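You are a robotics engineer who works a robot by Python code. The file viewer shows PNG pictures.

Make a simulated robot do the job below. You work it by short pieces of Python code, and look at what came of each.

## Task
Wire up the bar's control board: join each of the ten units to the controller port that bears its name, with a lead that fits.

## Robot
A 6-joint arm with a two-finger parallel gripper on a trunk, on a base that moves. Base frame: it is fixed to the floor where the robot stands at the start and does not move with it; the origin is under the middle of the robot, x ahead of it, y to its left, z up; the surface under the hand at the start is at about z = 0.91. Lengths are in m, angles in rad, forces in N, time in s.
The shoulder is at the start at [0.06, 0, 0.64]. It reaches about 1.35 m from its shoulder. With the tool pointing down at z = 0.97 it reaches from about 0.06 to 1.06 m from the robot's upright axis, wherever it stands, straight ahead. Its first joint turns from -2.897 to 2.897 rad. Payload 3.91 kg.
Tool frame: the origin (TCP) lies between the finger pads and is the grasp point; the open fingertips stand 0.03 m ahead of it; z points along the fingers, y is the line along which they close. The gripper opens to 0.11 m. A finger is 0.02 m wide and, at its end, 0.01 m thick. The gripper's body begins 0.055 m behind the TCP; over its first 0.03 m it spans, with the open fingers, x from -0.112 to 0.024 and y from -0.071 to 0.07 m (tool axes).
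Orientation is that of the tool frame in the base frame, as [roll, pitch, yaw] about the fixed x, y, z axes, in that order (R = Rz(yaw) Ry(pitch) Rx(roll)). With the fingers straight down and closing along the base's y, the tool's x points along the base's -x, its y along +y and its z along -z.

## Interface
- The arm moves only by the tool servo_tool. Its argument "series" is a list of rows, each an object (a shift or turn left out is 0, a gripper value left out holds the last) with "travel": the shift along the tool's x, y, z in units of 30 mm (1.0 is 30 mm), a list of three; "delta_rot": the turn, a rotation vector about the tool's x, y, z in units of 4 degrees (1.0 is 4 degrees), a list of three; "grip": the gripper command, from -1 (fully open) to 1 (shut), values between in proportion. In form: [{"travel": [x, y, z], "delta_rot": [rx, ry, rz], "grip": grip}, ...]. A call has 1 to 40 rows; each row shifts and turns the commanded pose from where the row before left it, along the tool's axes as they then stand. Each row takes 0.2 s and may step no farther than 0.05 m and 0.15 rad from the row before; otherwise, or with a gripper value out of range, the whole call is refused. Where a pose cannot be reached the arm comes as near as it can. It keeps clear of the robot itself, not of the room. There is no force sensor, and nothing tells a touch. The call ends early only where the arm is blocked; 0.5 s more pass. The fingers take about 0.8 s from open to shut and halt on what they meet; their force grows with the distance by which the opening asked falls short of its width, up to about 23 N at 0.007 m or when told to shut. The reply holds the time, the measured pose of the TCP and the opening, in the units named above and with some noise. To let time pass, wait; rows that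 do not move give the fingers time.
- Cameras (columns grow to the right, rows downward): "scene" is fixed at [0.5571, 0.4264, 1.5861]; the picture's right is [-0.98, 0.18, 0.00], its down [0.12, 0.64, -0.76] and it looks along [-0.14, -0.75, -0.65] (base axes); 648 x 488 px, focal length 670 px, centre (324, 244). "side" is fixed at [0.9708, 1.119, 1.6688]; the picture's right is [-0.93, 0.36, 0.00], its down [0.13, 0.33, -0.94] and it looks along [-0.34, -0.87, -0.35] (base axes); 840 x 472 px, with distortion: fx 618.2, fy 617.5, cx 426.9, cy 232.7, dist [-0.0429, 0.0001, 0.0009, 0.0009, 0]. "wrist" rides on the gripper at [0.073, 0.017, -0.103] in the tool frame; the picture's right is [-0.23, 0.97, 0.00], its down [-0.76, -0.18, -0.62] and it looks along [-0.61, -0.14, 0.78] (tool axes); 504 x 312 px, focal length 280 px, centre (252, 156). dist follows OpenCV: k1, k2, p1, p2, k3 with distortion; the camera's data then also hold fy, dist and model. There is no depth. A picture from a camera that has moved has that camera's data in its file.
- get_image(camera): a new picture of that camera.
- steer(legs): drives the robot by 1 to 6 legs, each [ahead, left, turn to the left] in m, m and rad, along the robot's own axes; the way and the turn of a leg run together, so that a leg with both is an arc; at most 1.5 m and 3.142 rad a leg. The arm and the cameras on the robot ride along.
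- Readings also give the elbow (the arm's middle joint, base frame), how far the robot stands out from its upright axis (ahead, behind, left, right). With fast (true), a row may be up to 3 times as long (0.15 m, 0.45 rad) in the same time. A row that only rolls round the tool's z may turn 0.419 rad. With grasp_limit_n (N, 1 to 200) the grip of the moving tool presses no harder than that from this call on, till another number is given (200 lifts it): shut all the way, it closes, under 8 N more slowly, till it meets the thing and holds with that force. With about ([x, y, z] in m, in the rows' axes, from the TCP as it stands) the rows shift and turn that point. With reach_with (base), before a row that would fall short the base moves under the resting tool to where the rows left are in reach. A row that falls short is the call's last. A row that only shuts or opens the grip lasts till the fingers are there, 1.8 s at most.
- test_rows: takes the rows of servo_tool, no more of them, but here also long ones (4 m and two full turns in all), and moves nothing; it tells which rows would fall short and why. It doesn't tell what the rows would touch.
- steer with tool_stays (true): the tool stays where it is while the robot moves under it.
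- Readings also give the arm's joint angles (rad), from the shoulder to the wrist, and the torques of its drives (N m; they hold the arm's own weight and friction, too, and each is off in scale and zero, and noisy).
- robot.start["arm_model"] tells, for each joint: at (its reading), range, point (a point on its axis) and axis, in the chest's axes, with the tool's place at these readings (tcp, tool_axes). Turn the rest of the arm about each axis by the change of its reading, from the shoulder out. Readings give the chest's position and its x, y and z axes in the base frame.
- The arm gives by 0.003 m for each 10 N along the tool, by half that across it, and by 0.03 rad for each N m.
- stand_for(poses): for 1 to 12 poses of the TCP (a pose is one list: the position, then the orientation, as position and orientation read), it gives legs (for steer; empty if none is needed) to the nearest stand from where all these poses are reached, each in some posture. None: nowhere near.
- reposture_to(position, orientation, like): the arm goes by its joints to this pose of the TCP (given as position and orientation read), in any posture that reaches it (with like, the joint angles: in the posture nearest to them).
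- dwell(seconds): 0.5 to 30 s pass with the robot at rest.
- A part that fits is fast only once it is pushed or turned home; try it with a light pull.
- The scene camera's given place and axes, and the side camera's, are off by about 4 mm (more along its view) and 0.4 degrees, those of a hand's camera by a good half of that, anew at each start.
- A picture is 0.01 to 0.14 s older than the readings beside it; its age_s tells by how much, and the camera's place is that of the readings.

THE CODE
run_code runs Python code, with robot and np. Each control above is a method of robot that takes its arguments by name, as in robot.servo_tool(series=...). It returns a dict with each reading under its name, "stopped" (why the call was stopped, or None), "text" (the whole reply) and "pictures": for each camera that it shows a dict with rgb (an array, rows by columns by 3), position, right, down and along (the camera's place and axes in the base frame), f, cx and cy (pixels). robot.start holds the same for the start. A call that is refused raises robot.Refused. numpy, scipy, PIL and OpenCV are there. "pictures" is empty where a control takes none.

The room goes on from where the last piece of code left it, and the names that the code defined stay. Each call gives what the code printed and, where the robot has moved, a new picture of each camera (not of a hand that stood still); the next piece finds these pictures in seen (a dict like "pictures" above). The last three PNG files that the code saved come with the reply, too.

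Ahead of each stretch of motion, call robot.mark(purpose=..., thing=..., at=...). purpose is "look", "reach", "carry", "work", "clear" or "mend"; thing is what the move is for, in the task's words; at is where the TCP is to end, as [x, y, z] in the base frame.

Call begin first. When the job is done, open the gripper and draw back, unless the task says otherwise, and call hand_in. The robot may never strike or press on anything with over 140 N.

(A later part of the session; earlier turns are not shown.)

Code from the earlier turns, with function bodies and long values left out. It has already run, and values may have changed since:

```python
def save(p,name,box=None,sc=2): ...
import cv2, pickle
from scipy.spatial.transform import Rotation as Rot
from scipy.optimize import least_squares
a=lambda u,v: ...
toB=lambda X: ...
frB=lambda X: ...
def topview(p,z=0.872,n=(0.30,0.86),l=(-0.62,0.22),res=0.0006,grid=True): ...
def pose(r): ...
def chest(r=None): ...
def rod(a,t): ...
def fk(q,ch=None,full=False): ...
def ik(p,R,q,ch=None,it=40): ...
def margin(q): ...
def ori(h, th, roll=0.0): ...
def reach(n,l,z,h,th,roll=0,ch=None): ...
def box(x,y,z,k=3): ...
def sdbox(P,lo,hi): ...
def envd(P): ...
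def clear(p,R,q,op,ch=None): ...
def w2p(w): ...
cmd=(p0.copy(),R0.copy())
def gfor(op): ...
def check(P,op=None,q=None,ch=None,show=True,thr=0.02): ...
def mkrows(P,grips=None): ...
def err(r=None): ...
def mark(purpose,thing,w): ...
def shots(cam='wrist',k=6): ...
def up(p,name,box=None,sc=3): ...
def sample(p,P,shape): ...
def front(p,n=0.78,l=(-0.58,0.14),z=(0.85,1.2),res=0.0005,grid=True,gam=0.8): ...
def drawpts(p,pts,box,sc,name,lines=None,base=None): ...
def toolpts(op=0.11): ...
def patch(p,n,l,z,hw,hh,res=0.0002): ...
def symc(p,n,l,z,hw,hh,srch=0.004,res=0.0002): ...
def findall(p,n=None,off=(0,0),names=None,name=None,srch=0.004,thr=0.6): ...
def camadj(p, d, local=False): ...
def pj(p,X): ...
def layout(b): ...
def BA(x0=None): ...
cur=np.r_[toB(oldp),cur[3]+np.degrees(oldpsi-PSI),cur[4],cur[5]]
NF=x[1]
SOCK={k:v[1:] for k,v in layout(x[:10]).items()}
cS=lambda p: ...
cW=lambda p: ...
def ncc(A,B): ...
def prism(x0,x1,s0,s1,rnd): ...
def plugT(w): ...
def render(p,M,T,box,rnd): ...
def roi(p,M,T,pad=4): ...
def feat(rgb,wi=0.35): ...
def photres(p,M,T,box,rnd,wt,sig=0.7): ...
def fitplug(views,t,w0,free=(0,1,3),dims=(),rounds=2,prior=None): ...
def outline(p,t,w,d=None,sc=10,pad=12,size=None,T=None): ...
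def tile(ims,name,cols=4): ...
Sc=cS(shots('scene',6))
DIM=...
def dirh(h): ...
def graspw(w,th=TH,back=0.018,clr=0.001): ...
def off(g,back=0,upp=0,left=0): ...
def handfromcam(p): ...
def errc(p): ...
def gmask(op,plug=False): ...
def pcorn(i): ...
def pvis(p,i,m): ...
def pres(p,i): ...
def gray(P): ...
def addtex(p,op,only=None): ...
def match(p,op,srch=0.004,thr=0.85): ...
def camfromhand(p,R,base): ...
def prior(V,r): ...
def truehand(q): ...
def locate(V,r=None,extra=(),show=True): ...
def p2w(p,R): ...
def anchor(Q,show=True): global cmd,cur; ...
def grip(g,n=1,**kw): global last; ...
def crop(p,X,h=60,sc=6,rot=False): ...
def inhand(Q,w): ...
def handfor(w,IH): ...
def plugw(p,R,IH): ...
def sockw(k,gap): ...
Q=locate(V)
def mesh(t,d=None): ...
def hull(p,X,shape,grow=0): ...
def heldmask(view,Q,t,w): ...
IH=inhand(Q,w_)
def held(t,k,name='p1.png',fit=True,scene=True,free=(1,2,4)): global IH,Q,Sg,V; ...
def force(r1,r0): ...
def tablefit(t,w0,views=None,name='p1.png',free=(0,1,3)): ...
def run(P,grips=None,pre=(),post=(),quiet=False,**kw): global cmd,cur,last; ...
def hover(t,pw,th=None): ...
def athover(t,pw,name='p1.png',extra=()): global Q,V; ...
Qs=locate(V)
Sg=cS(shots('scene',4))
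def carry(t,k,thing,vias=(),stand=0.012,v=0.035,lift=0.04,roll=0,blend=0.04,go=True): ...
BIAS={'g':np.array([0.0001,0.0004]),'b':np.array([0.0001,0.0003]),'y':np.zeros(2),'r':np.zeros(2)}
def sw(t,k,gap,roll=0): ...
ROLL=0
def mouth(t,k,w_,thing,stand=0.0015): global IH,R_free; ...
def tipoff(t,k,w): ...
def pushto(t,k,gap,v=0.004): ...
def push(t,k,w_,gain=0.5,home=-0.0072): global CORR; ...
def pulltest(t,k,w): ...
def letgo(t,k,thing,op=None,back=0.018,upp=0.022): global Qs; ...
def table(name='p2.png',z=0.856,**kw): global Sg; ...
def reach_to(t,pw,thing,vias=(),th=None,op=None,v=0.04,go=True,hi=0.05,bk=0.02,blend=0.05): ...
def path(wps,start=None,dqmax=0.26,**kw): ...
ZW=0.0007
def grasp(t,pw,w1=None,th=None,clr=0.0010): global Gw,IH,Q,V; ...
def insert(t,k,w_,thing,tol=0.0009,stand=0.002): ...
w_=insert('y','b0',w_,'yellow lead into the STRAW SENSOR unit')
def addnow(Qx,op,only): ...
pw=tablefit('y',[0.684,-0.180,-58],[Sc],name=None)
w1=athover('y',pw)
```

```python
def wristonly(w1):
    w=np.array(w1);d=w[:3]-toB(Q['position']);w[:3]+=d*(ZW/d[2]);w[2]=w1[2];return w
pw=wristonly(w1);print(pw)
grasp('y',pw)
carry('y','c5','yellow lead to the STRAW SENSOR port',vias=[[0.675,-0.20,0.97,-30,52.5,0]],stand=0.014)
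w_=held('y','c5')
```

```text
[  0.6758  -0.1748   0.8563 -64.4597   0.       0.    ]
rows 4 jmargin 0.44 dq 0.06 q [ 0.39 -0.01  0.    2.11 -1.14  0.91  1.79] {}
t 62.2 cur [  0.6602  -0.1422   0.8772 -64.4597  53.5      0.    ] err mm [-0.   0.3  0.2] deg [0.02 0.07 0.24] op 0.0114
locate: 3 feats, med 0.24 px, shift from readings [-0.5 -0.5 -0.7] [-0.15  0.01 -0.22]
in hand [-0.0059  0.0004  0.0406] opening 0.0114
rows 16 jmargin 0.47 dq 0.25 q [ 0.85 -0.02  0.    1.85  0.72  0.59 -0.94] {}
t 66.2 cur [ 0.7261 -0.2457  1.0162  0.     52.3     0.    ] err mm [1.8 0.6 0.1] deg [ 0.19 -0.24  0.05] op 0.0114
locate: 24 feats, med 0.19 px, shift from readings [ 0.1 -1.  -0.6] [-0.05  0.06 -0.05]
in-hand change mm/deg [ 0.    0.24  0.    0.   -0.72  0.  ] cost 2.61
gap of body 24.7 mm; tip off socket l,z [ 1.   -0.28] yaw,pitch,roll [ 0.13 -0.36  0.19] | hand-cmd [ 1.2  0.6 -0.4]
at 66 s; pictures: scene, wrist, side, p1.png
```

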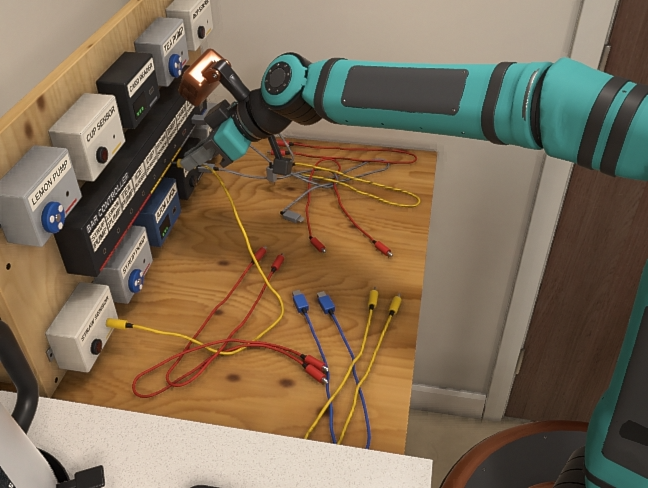

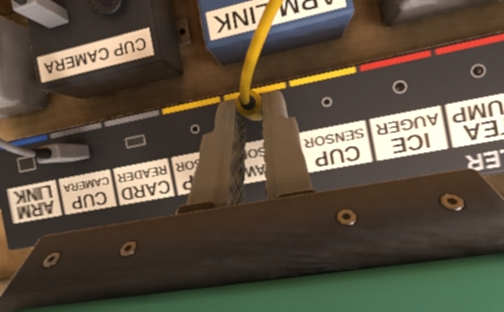

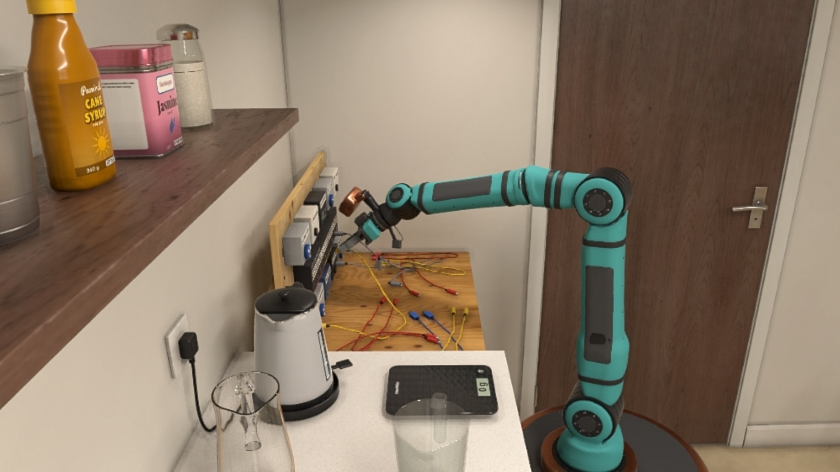

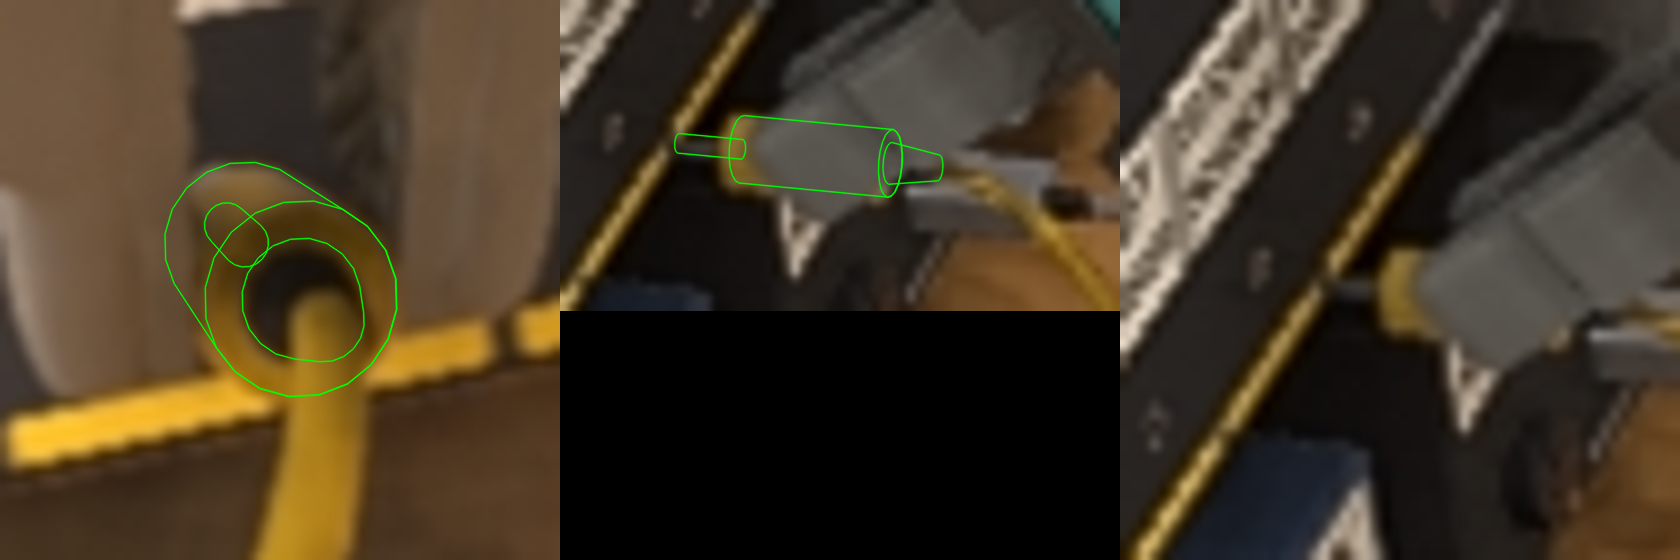

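```python
def joint(t,k,w,name='p1.png'):
    Sg['mask']=heldmask(Sg,Q,t,w);Q['mask']=heldmask(Q,Q,t,w)
    ws,_,c1=fitplug([Sg],t,w,free=(0,2),rounds=2);print('scene alone',((ws-w)*[1e3,1e3,1e3,1,1,1]).round(2),'cost %.2f'%c1)
    wa,_,c_=fitplug([Q,Sg],t,w,free=(0,1,2,4),rounds=3);print('joint',((wa-w)*[1e3,1e3,1e3,1,1,1]).round(2),'tip',(tipoff(t,k,wa)*1e3).round(2),'gap %.1f cost %.2f'%((NF-wa[0])*1e3,c_))
    tile([outline(Q,t,wa,size=450,pad=8)[::-1,::-1],outline(Sg,t,wa,size=700,pad=14)],name,2);return wa
wa=joint('y','c5',w_)
```

```text
scene alone [-1.    0.    0.46  0.    0.    0.  ] cost 8.92
joint [ 2.61 -0.32 -0.31  0.    0.23  0.  ] tip [ 0.68 -0.74] gap 22.0 cost 3.29
at 66 s; pictures: p1.png
```

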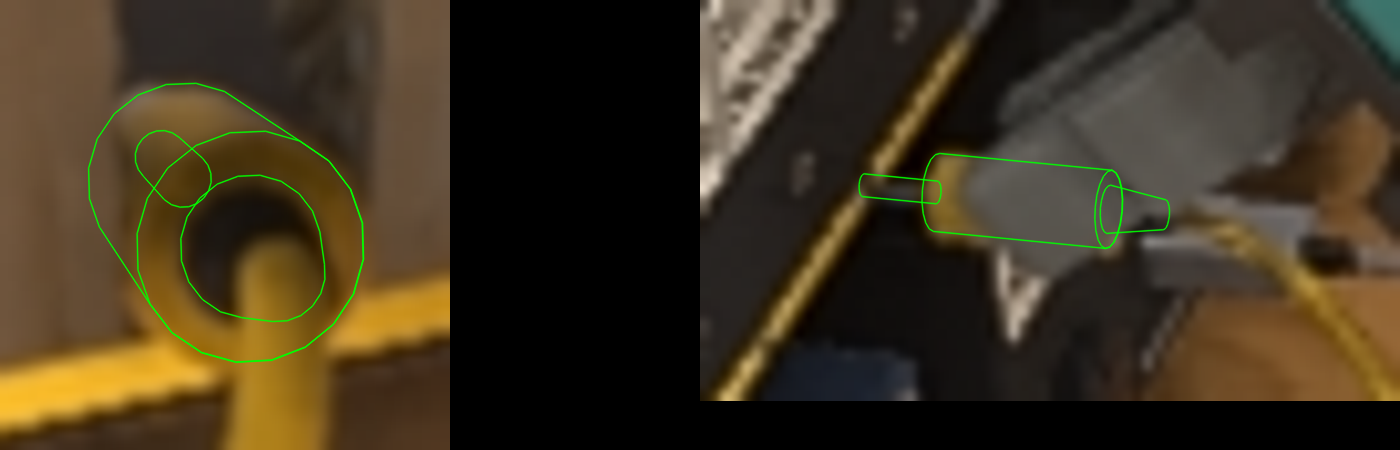

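```python
def anchor(Q,show=True,gain=1.0):
    global cmd,cur
    p,R=truehand(Q);e=toB(p-cmd[0])*1000;p=cmd[0]+gain*(p-cmd[0]);R=Rot.from_rotvec(gain*Rot.from_matrix(R@cmd[1].T).as_rotvec()).as_matrix()@cmd[1];cmd=(p,R);c2=p2w(p,R)
    if show: print('anchor: off by',e.round(1),(c2-cur)[3:].round(2))
    cur=c2
def insert(t,k,w_,thing,tol=0.0011,stand=0.002):
    w=mouth(t,k,w_,thing,stand);e=tipoff(t,k,w)
    if np.abs(e).max()>tol:
        print('re-aim');anchor(Q,False,0.7);run(path([handfor(sw(t,k,DIM[t]['tl']+0.0008,ROLL),IH)],v=0.004),quiet=True);w=held(t,k,fit=False)
    return push(t,k,w)
wb=w_+np.array([0.002,-0.0001,-0.0006,0,0,0])
w_=insert('y','c5',wb,'yellow lead into the STRAW SENSOR port')
```

```text
rows 4 jmargin 0.72 dq 0.01 q [ 0.84 -0.01  0.    1.84  0.73  0.57 -0.95] {}
t 67.5 cur [ 0.7358 -0.2459  1.0165  0.0024 53.0204 -0.    ] err mm [-0.9  0.6  0.3] deg [-0.23  0.59  0.06] op 0.0114
locate: 23 feats, med 0.21 px, shift from readings [-0.  -0.7 -0.6] [-0.14  0.01 -0.06]
in-hand change mm/deg [0. 0. 0. 0. 0. 0.] cost 0.00
gap of body 14.6 mm; tip off socket l,z [ 0.27 -0.08] yaw,pitch,roll [ 0.13 -0.36 -0.27] | hand-cmd [-0.5  0.2  0. ]
  pushed to 0.0055000000000000005 force [ 1.9 -0.4 -1.9]
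locate: 23 feats, med 0.27 px, shift from readings [-0.1  0.1 -1. ] [-0.05  0.05 -0.01]
in-hand change mm/deg [0. 0. 0. 0. 0. 0.] cost 0.00
gap of body 6.7 mm; tip off socket l,z [0.07 0.33] yaw,pitch,roll [ 0.24 -0.32 -0.21] | hand-cmd [-1.1  0.1  0.3]
  pushed to -0.0072 force [14.9 -2.3  0.6]
locate: 22 feats, med 0.24 px, shift from readings [ 0.2  0.3 -1. ] [-0.07  0.09  0.02]
in-hand change mm/deg [0. 0. 0. 0. 0. 0.] cost 0.00
gap of body -0.8 mm; tip off socket l,z [0.08 0.1 ] yaw,pitch,roll [ 0.27 -0.87 -0.18] | hand-cmd [-6.1  0.   0.5]
at 70 s; pictures: scene, wrist, side, p1.png
```

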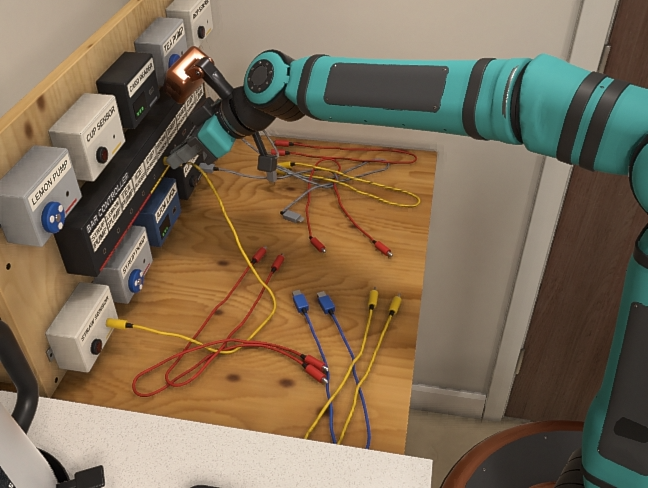

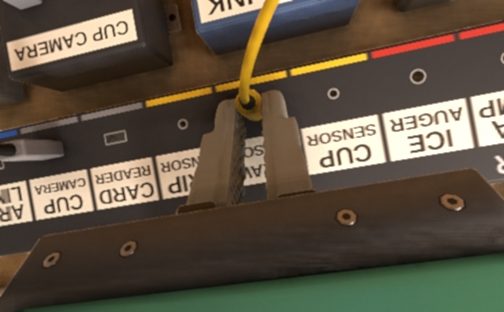

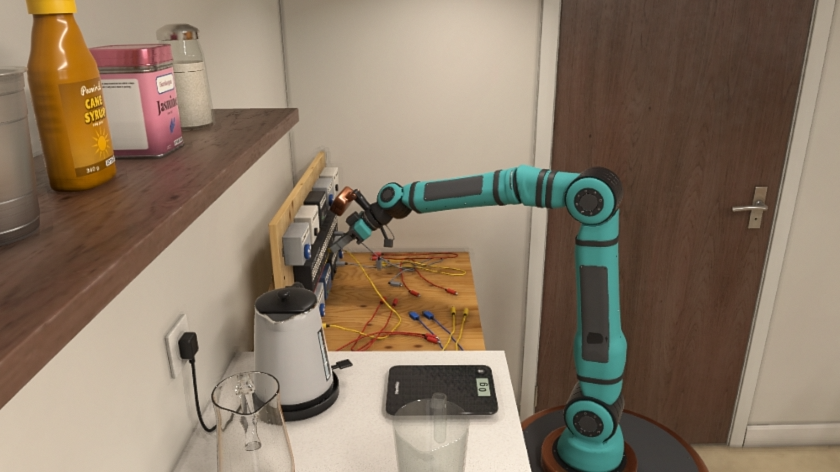

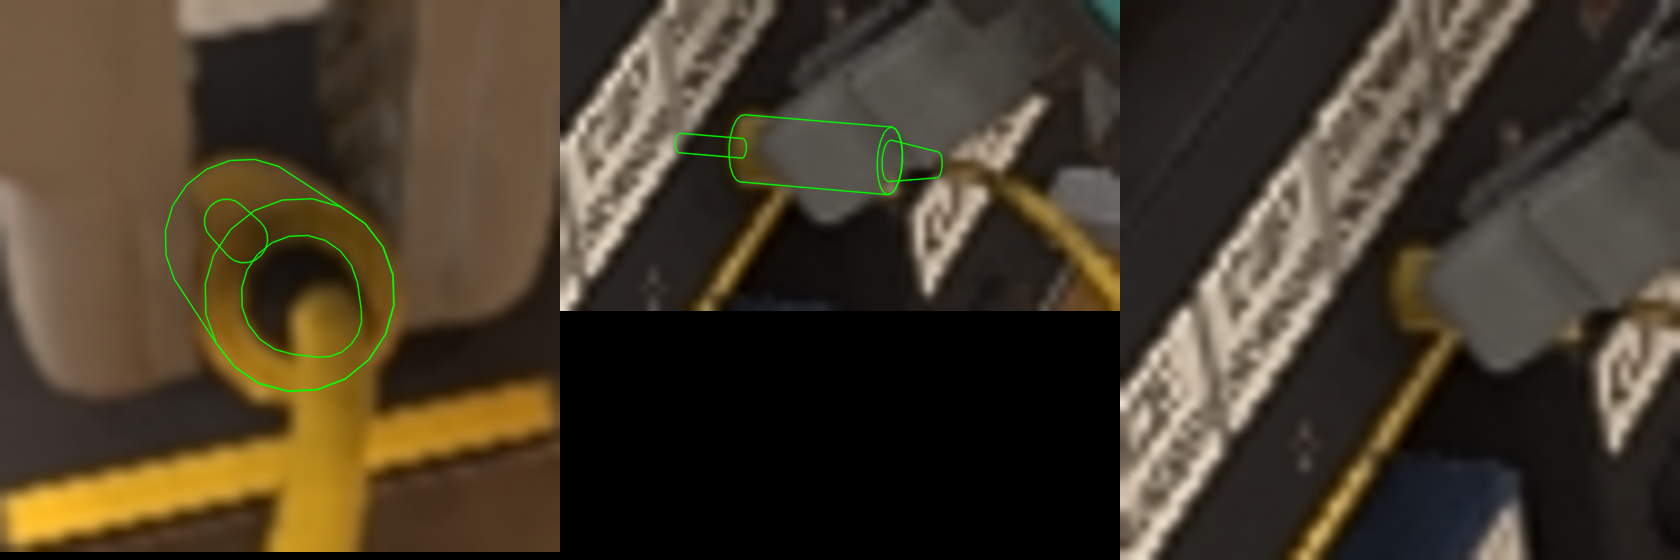

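```python
if pulltest('y','c5',w_):
    letgo('y','c5','yellow lead in the STRAW SENSOR port');table()
    save(Sg,'p3.png',(100,210,420,460),4.4)
```

```text
pull: force [-5.8  1.2 -2.8]
locate: 23 feats, med 0.24 px, shift from readings [ 0.5  0.3 -1.1] [-0.04  0.08  0.  ]
in-hand change mm/deg [0. 0. 0. 0. 0. 0.] cost 0.00
gap of body -0.9 mm; tip off socket l,z [0.1  0.09] yaw,pitch,roll [ 0.07 -0.12 -0.29] | hand-cmd [1.6 0.1 0. ]
  came out by -0.09 mm
locate: 23 feats, med 0.29 px, shift from readings [-0.5 -0.3 -1. ] [-0.06  0.01  0.01]
seated plug off [0.   0.18 0.61 0.21 1.33 0.  ] cost 3.58
at 73 s; pictures: scene, wrist, side, p1.png, p2.png, p3.png
```

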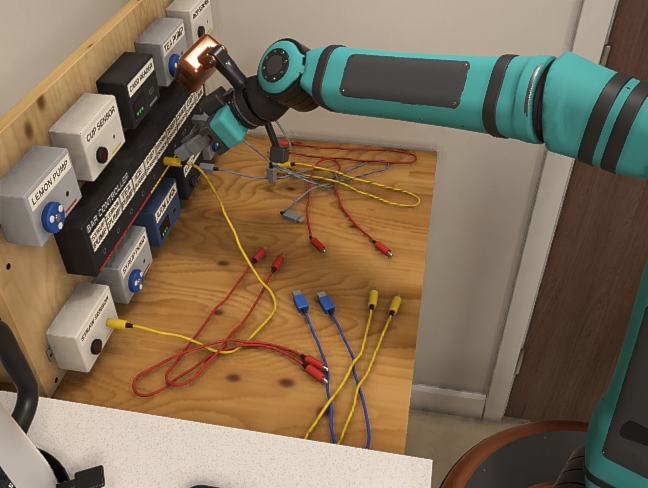

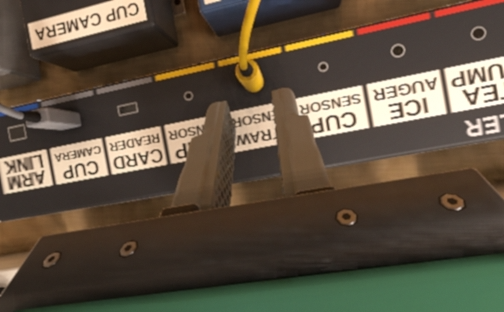

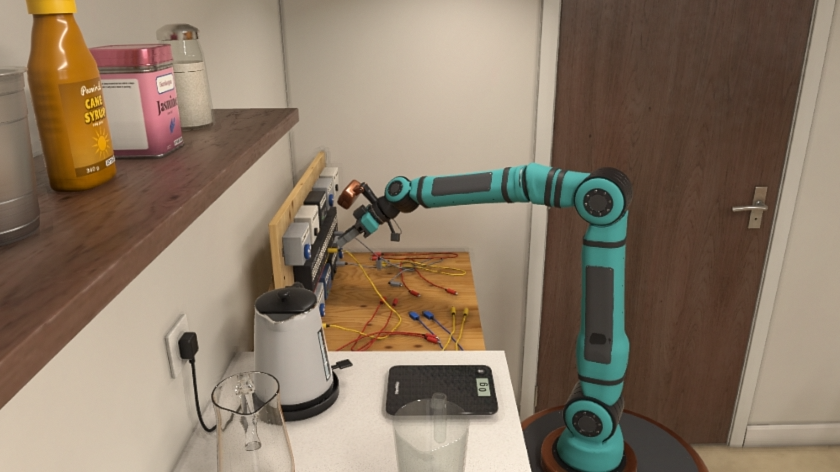

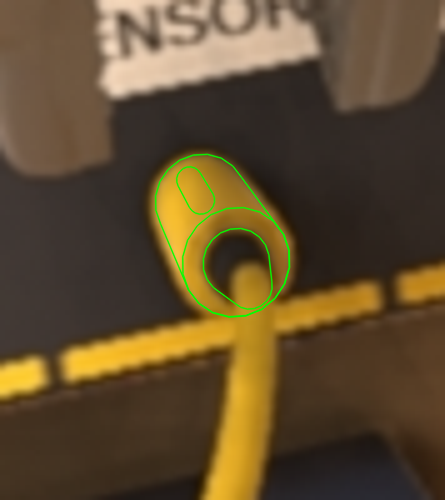

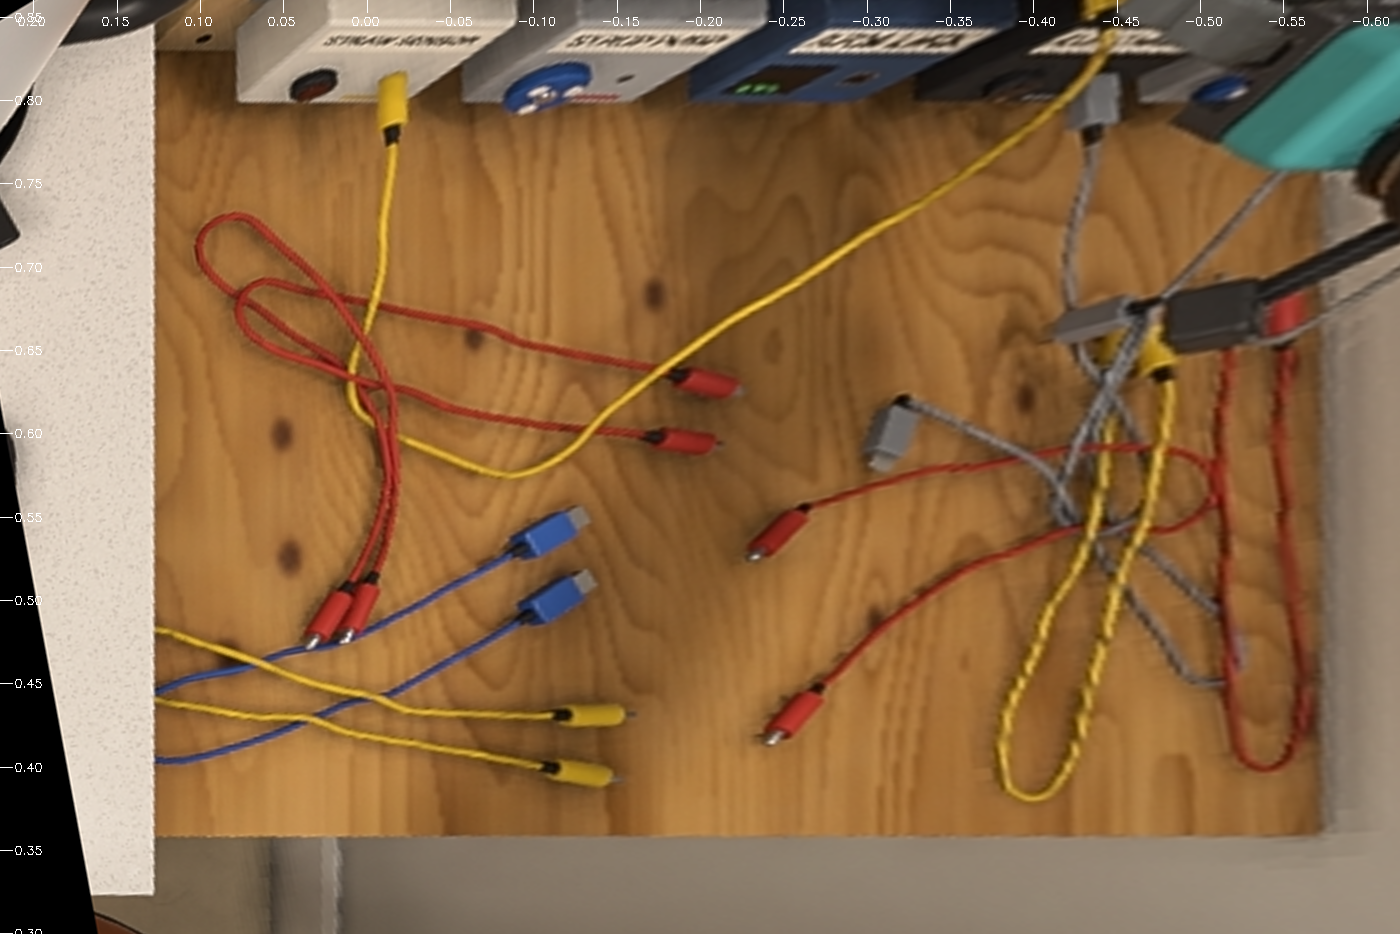

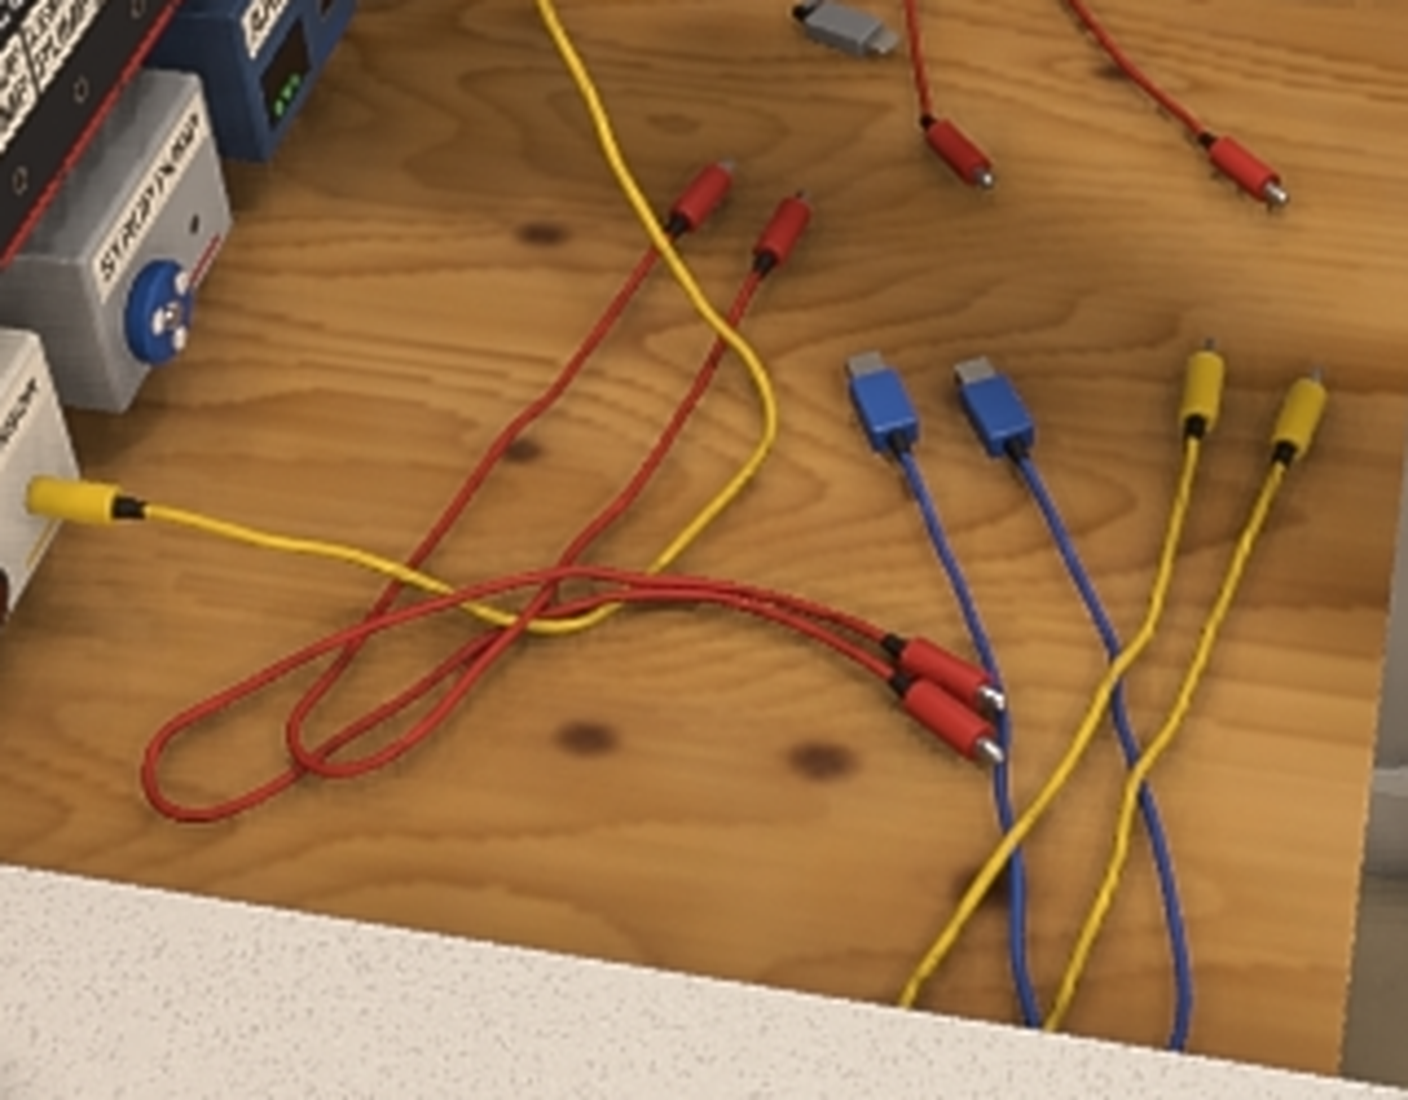

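```python
pwB=tablefit('r',[0.595,-0.207,-93],[Sg],name=None)
pw=tablefit('r',[0.627,-0.219,-102],[Sg],name='p2.png')
reach_to('r',pw,'red lead for SYRUP PUMP',vias=[[0.655,-0.20,1.05,-30,53,0]],hi=0.06,bk=0.0)
w1=athover('r',pw)
```

```text
plug r [  0.5937  -0.2019   0.8563 -98.2082   0.       0.    ] cost 0.72
plug r [   0.6269   -0.2148    0.8563 -106.36      0.        0.    ] cost 4.00
rows 21 jmargin 0.50 dq 0.25 q [ 0.42  0.13  0.    1.91 -0.91  1.47  2.08] {}
t 77.7 cur [   0.6393   -0.1724    0.8952 -106.36     53.5       0.    ] err mm [-1.6  0.1  1.4] deg [-0.09  0.15 -0.07] op 0.0224
locate: 1 feats, med 0.01 px, shift from readings [-0.2 -0.1 -0.2] [ 0.01 -0.03 -0.02]
wrist fit: along 2.6 left -0.0 mm, heading -105.1 (1.3) cost 5.54 | hand-cmd [-2.  -0.5  1.1]
at 78 s; pictures: scene, wrist, side, p2.png, p1.png
```

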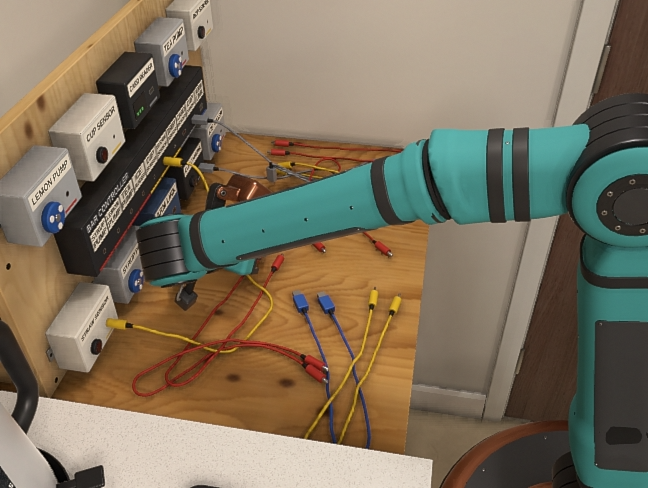

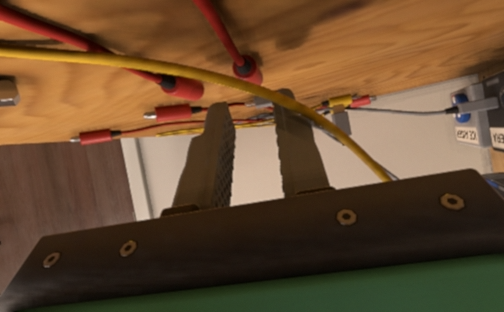

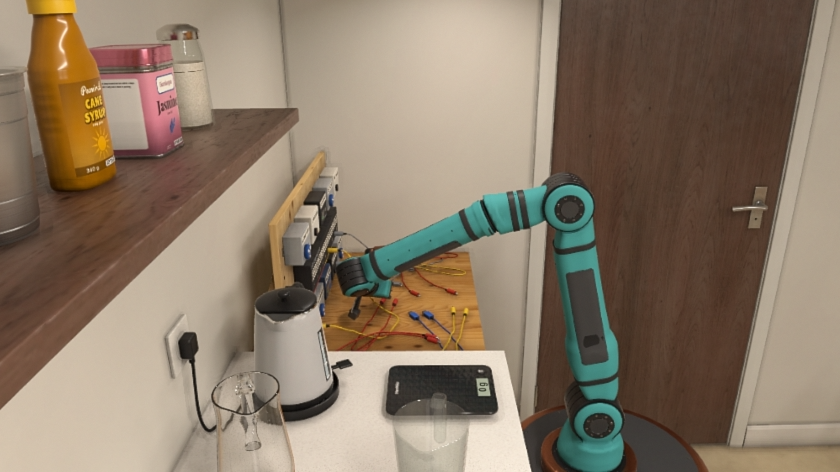

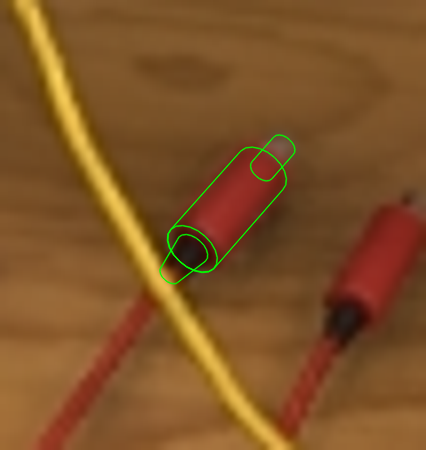

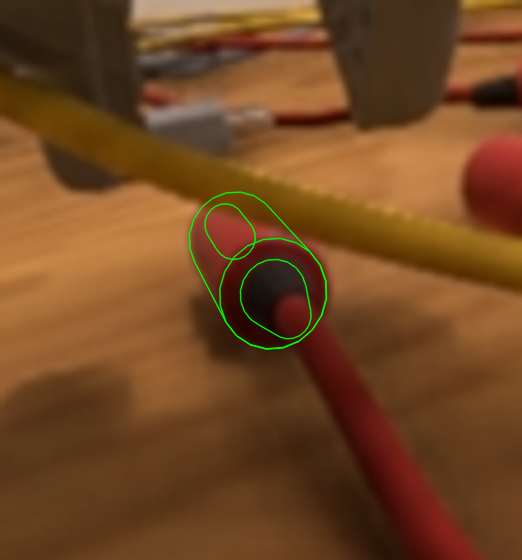

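```python
grasp('r',pw,w1)
carry('r','b1','red lead to the SYRUP PUMP unit',vias=[[0.615,-0.125,0.96,-65,52.5,0],[0.645,-0.10,0.945,-15,52.5,0]],lift=0.065)
w_=held('r','b1')
```

```text
height corr -0.0 mm
rows 4 jmargin 0.55 dq 0.02 q [ 0.43  0.13  0.    1.94 -0.92  1.43  2.09] {}
t 79.4 cur [   0.6367   -0.18      0.8771 -105.4505   53.5       0.    ] err mm [ 1.9  0.  -0.1] deg [-0.09  0.36 -0.22] op 0.0117
locate: 1 feats, med 0.01 px, shift from readings [-0.4 -0.1 -0.1] [-0.   -0.06 -0.01]
in hand [-0.0059  0.0004  0.0406] opening 0.0117
rows 23 jmargin 0.40 dq 0.26 q [ 0.62 -0.05  0.    2.06  0.72  0.31 -0.85] {}
t 84.6 cur [ 0.7311 -0.1132  0.9171  0.     52.3     0.    ] err mm [ 1.   0.1 -0.8] deg [-0.13  0.45  0.09] op 0.0117
locate: 11 feats, med 0.30 px, shift from readings [-0.6 -0.5  0.4] [ 0.24 -0.01 -0.12]
in-hand change mm/deg [0.  0.3 1.1 0.  1.2 0. ] cost 1.51
gap of body 20.2 mm; tip off socket l,z [0.51 0.25] yaw,pitch,roll [ 0.19  0.59 -0.16] | hand-cmd [ 1.   0.1 -0.6]
at 85 s; pictures: scene, wrist, side, p1.png
```

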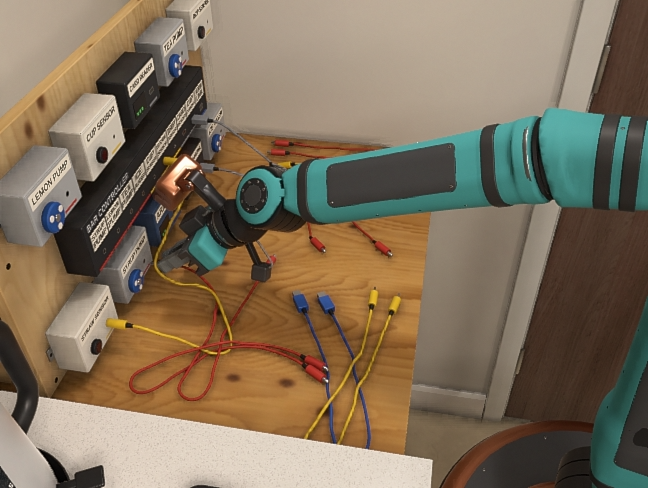

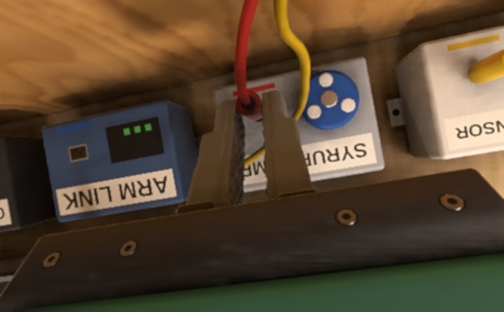

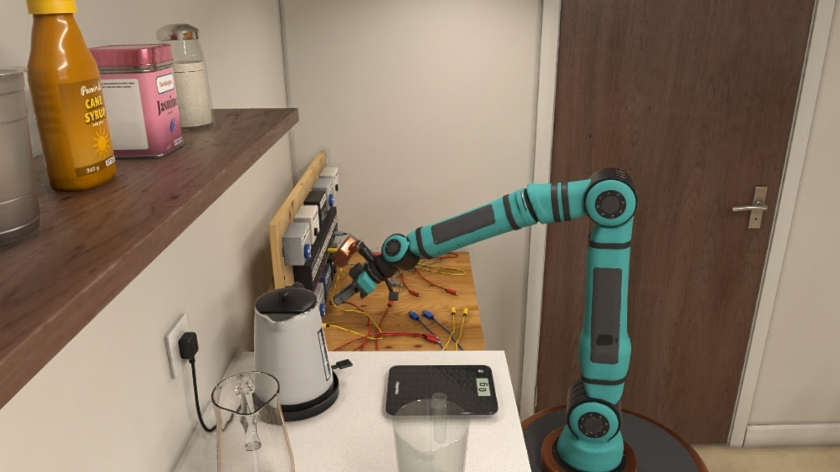

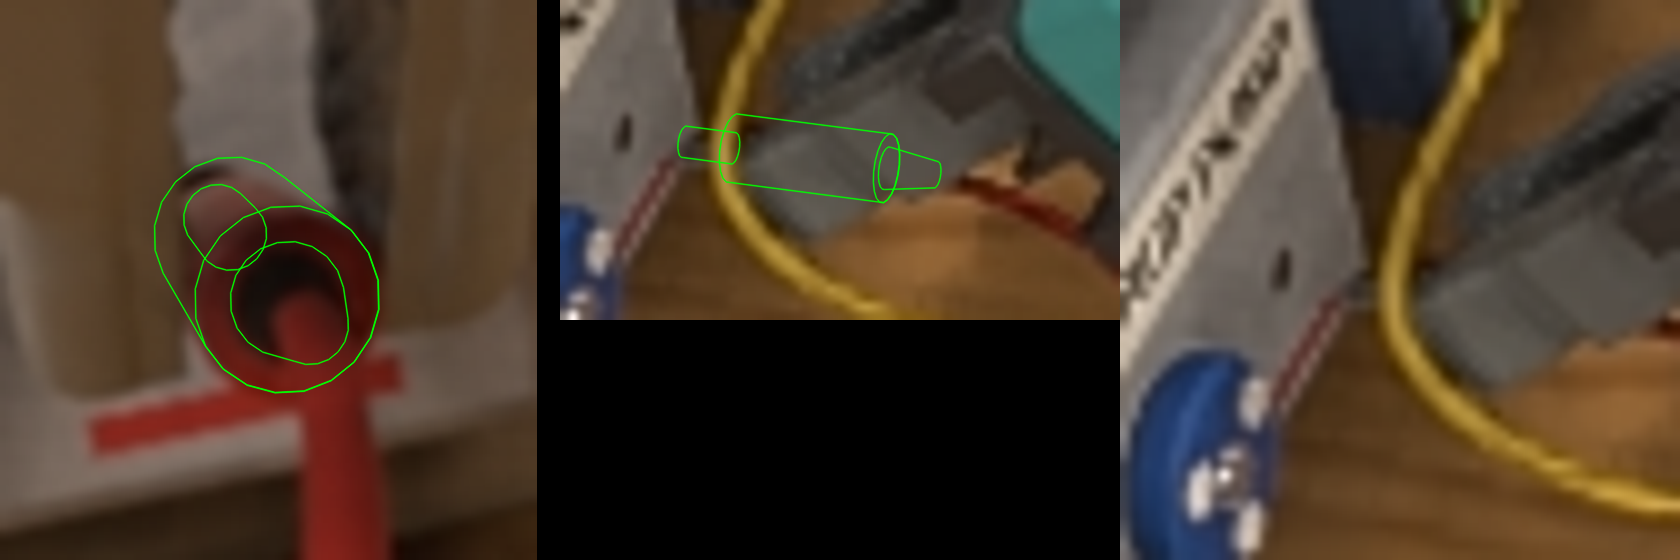

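```python
_hm=heldmask
CURK=None
def heldmask(view,Q,t,w):
    m=_hm(view,Q,t,w)
    if CURK and view['rgb'].shape[0]==312:
        l,z=SOCK[CURK];a,b_={'r':(.004,.004),'y':(.003,.003),'g':(.008,.004),'b':(.008,.006)}[t];ang=np.arange(16)*np.pi/8
        X=np.c_[np.full(16,NF),l+a*np.cos(ang),z+b_*np.sin(ang)] if t in'ry' else box((NF,NF),(l-a,l+a),(z-b_,z+b_),2)
        o,Rp=plugT(w);sh=m.shape;body=hull(view,np.vstack([f[0] for f in mesh(t)[2][2]])@Rp.T+o,sh,-2)
        m=m*~(hull(view,frB(X),sh,0)&~body)
    return m
CURK='b1'
w0=plugw(*truehand(Q),IH)+np.array([0,0.0002,-0.0002,0,-1.1,0]);Q['mask']=heldmask(Q,Q,'r',w0)
wa,_,c_=fitplug([Q],'r',w0,free=(1,2,4),rounds=2);print(((wa-w0)*[1e3,1e3,1e3,1,1,1]).round(2),tipoff('r','b1',wa)*1e3,c_)
qq=dict(Q);qq['rgb']=np.clip(Q['rgb']*1.9,0,255).astype('u1');q2=dict(Q);q2['rgb']=(qq['rgb']*(0.4+0.6*Q['mask'][...,None])).astype('u1')
tile([outline(qq,'r',wa,size=600,pad=8)[::-1,::-1],outline(q2,'r',wa,size=600,pad=8)[::-1,::-1],crop(qq,frB(wa[:3]),22,13,True)],'p1.png',3)
up(Q,'p2.png',(150,0,400,220),4)
```

```text
[0.   0.05 1.61 0.   2.88 0.  ] [0.4604 0.6523] 1.6657918423705225
at 85 s; pictures: p1.png, p2.png
```

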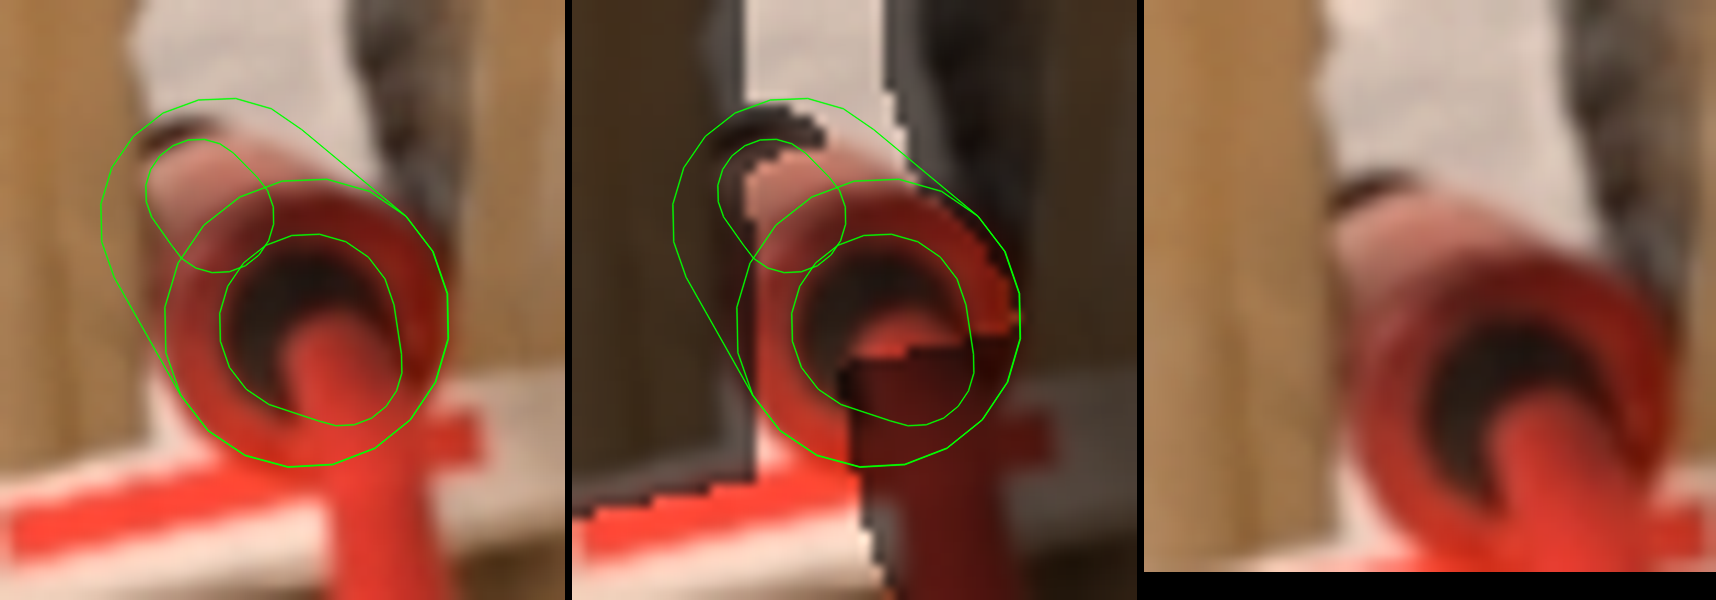

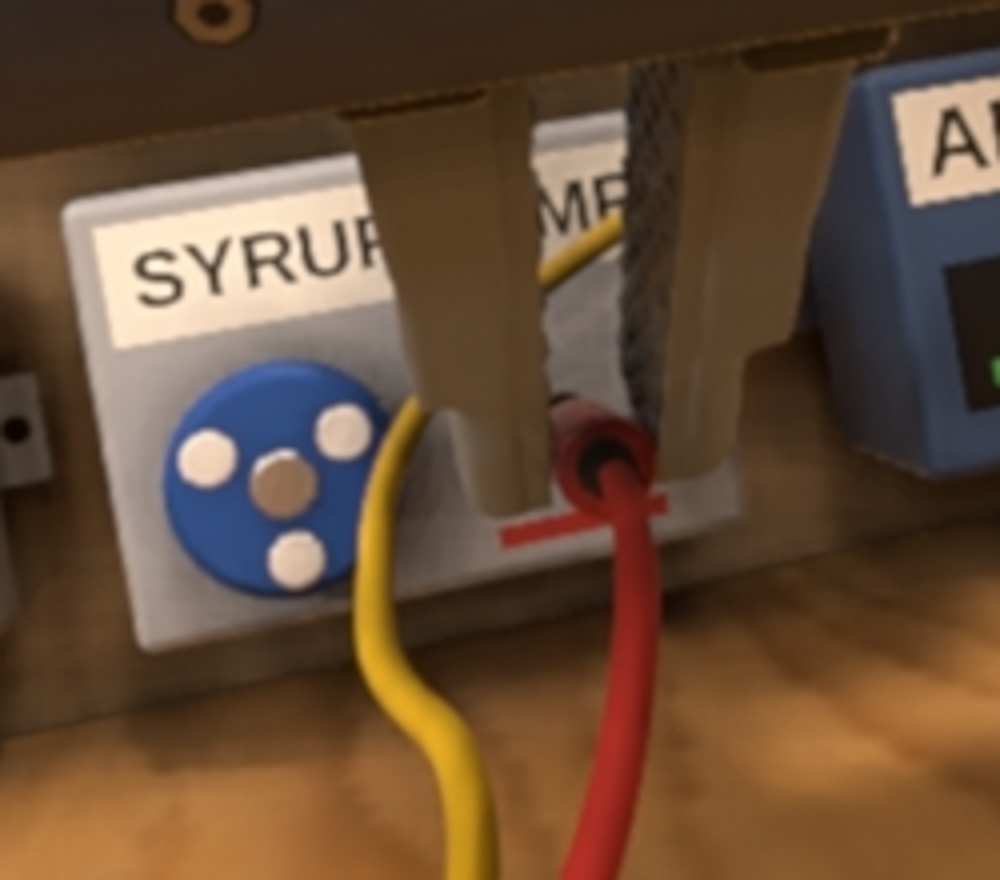

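```python
from scipy.ndimage import map_coordinates
def contour_pts(p,t,w):
    d=DIM[t];o,R=plugT(w);c=(p['position']-o)@R;L=d['L'];r=d['W']/2;out=[]
    if t in'ry':
        a0=np.arctan2(c[2],c[1]);dl=np.arccos(min(1,r/np.hypot(c[1],c[2])))
        P=lambda x,rr,a:np.array([x,rr*np.cos(a),rr*np.sin(a)]);T=lambda a:np.array([0,-np.sin(a),np.cos(a)])
        for a in np.linspace(a0-dl*0.8,a0+dl*0.9,14): out.append(('front',P(-0.0003,r,a),T(a)))
        for x in np.linspace(-0.003,-0.018,5): out.append(('front',P(x,r,a0+dl),np.array([1.,0,0])))
        for a in np.arange(24)*np.pi/12: out.append(('rear',P(-L,r-0.0001,a),T(a)))
        for a in np.linspace(a0-1.9,a0+1.9,16): out.append(('rel',P(-L,0.0035,a),T(a)))
    else:
        h=d['H']/2;X,Y,Z=np.eye(3)
        for y in np.linspace(-r+0.0015,r-0.0015,12): out+=[('front',np.array([-0.0003,y,h]),Y),('rear',np.array([-L,y,h]),Y),('rear',np.array([-L,y,-h]),Y)]
        for z in np.linspace(-h+0.001,h-0.001,5): out+=[('rear',np.array([-L,r,z]),Z),('rear',np.array([-L,-r,z]),Z)]
        a0=np.arctan2(c[2],c[1])
        for a in np.linspace(a0-1.9,a0+1.9,16): out.append(('rel',np.array([-L,0.0035*np.cos(a),0.0035*np.sin(a)]),np.array([0,-np.sin(a),np.cos(a)])))
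    return [k for k,_,_ in out],np.array([x for _,x,_ in out]),np.array([x for _,_,x in out])
def edgefit(p,t,w0,mask,free=(1,2,4),sig=None):
    w=np.array(w0,float);img=np.sqrt(p['rgb'].astype('f4'));sc=np.array([1e-3]*3+[1.]*3);free=list(free);sig=np.array(sig or [2,0.5,2,2,3,2.])
    for it,rng in enumerate((2.6,2.0,1.5,1.2)):
        kinds,X,Tg=contour_pts(p,t,w);o,R=plugT(w);U=pj(p,X@R.T+o);Nn=pj(p,(X+Tg*1e-4)@R.T+o)-U;Nn=np.c_[-Nn[:,1],Nn[:,0]];Nn/=np.linalg.norm(Nn,axis=1,keepdims=True)
        ss=np.arange(-rng,rng+1e-6,0.1);E=[];keep=[];wt=[]
        for i in range(len(U)):
            if mask[int(round(U[i,1])),int(round(U[i,0]))]<0.5:continue
            f=lambda s_:np.array([map_coordinates(img[...,c_],[U[i,1]+s_*Nn[i,1],U[i,0]+s_*Nn[i,0]],order=1) for c_ in range(3)])
            g=np.linalg.norm(f(ss+0.7)-f(ss-0.7),axis=0);g=np.convolve(np.pad(g,4,'edge'),np.ones(9)/9,'valid');j=g.argmax()
            if j in(0,len(ss)-1) or g[j]<0.45:continue
            keep.append(i);E.append(U[i]+ss[j]*Nn[i]);wt.append(min(1,g[j]/1.2))
        E=np.array(E);wt=np.array(wt)
        def f(x):
            w2=np.array(w0,float);w2[free]+=x*sc[free];o,R=plugT(w2);return np.r_[((pj(p,X[keep]@R.T+o)-E)*Nn[keep]).sum(1)*wt/0.4,x/sig[free]]
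        sol=least_squares(f,(w-w0)[free]/sc[free],loss='soft_l1',diff_step=None,x_scale=1);w=np.array(w0,float);w[free]+=sol.x*sc[free]
    ks=np.array(kinds)[keep];return w,E,{k:int((ks==k).sum()) for k in('front','rear','rel')},float(np.sqrt(np.mean(sol.fun[:len(keep)]**2))*0.4)
def showedges(p,t,w,E,size=600,pad=8,gain=None):
    q=dict(p);b_=roi(p,mesh(t),plugT(w),pad);g=gain or 200/np.percentile(p['rgb'][b_[1]:b_[3],b_[0]:b_[2]],97);q['rgb']=np.clip(p['rgb']*g,0,255).astype('u1')
    im=outline(q,t,w,size=size,pad=pad).copy();sc=size/max(b_[2]-b_[0],b_[3]-b_[1])
    for u in (E+0.5-np.array(b_[:2]))*sc-0.5: cv2.circle(im,(int(u[0]),int(u[1])),3,(0,255,255),-1)
    return im[::-1,::-1]
for t in 'ry':DIM[t].update(r0=0.007)
wa,E,n_,rms=edgefit(Q,'r',w0,_hm(Q,Q,'r',w0));print(((wa-w0)*[1e3,1e3,1e3,1,1,1]).round(2),tipoff('r','b1',wa)*1e3,n_,rms)
wy,Ey,n_,rms=edgefit(Qs,'y',sockw('c5',0),Qs['mask'],free=(1,2,3,4));print(((wy-sockw('c5',0))*[1e3,1e3,1e3,1,1,1]).round(2),n_,rms)
tile([showedges(Q,'r',wa,E),showedges(Qs,'y',wy,Ey)],'p1.png')
```

```text
[ 0.    0.17 -0.32  0.   -0.22  0.  ] [ 0.5845 -1.7682] {'front': 9, 'rear': 7, 'rel': 16} 0.23139238471437795
[0.   0.39 1.04 0.64 2.77 0.  ] {'front': 16, 'rear': 11, 'rel': 16} 0.3134394535116858
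at 85 s; pictures: p1.png
```

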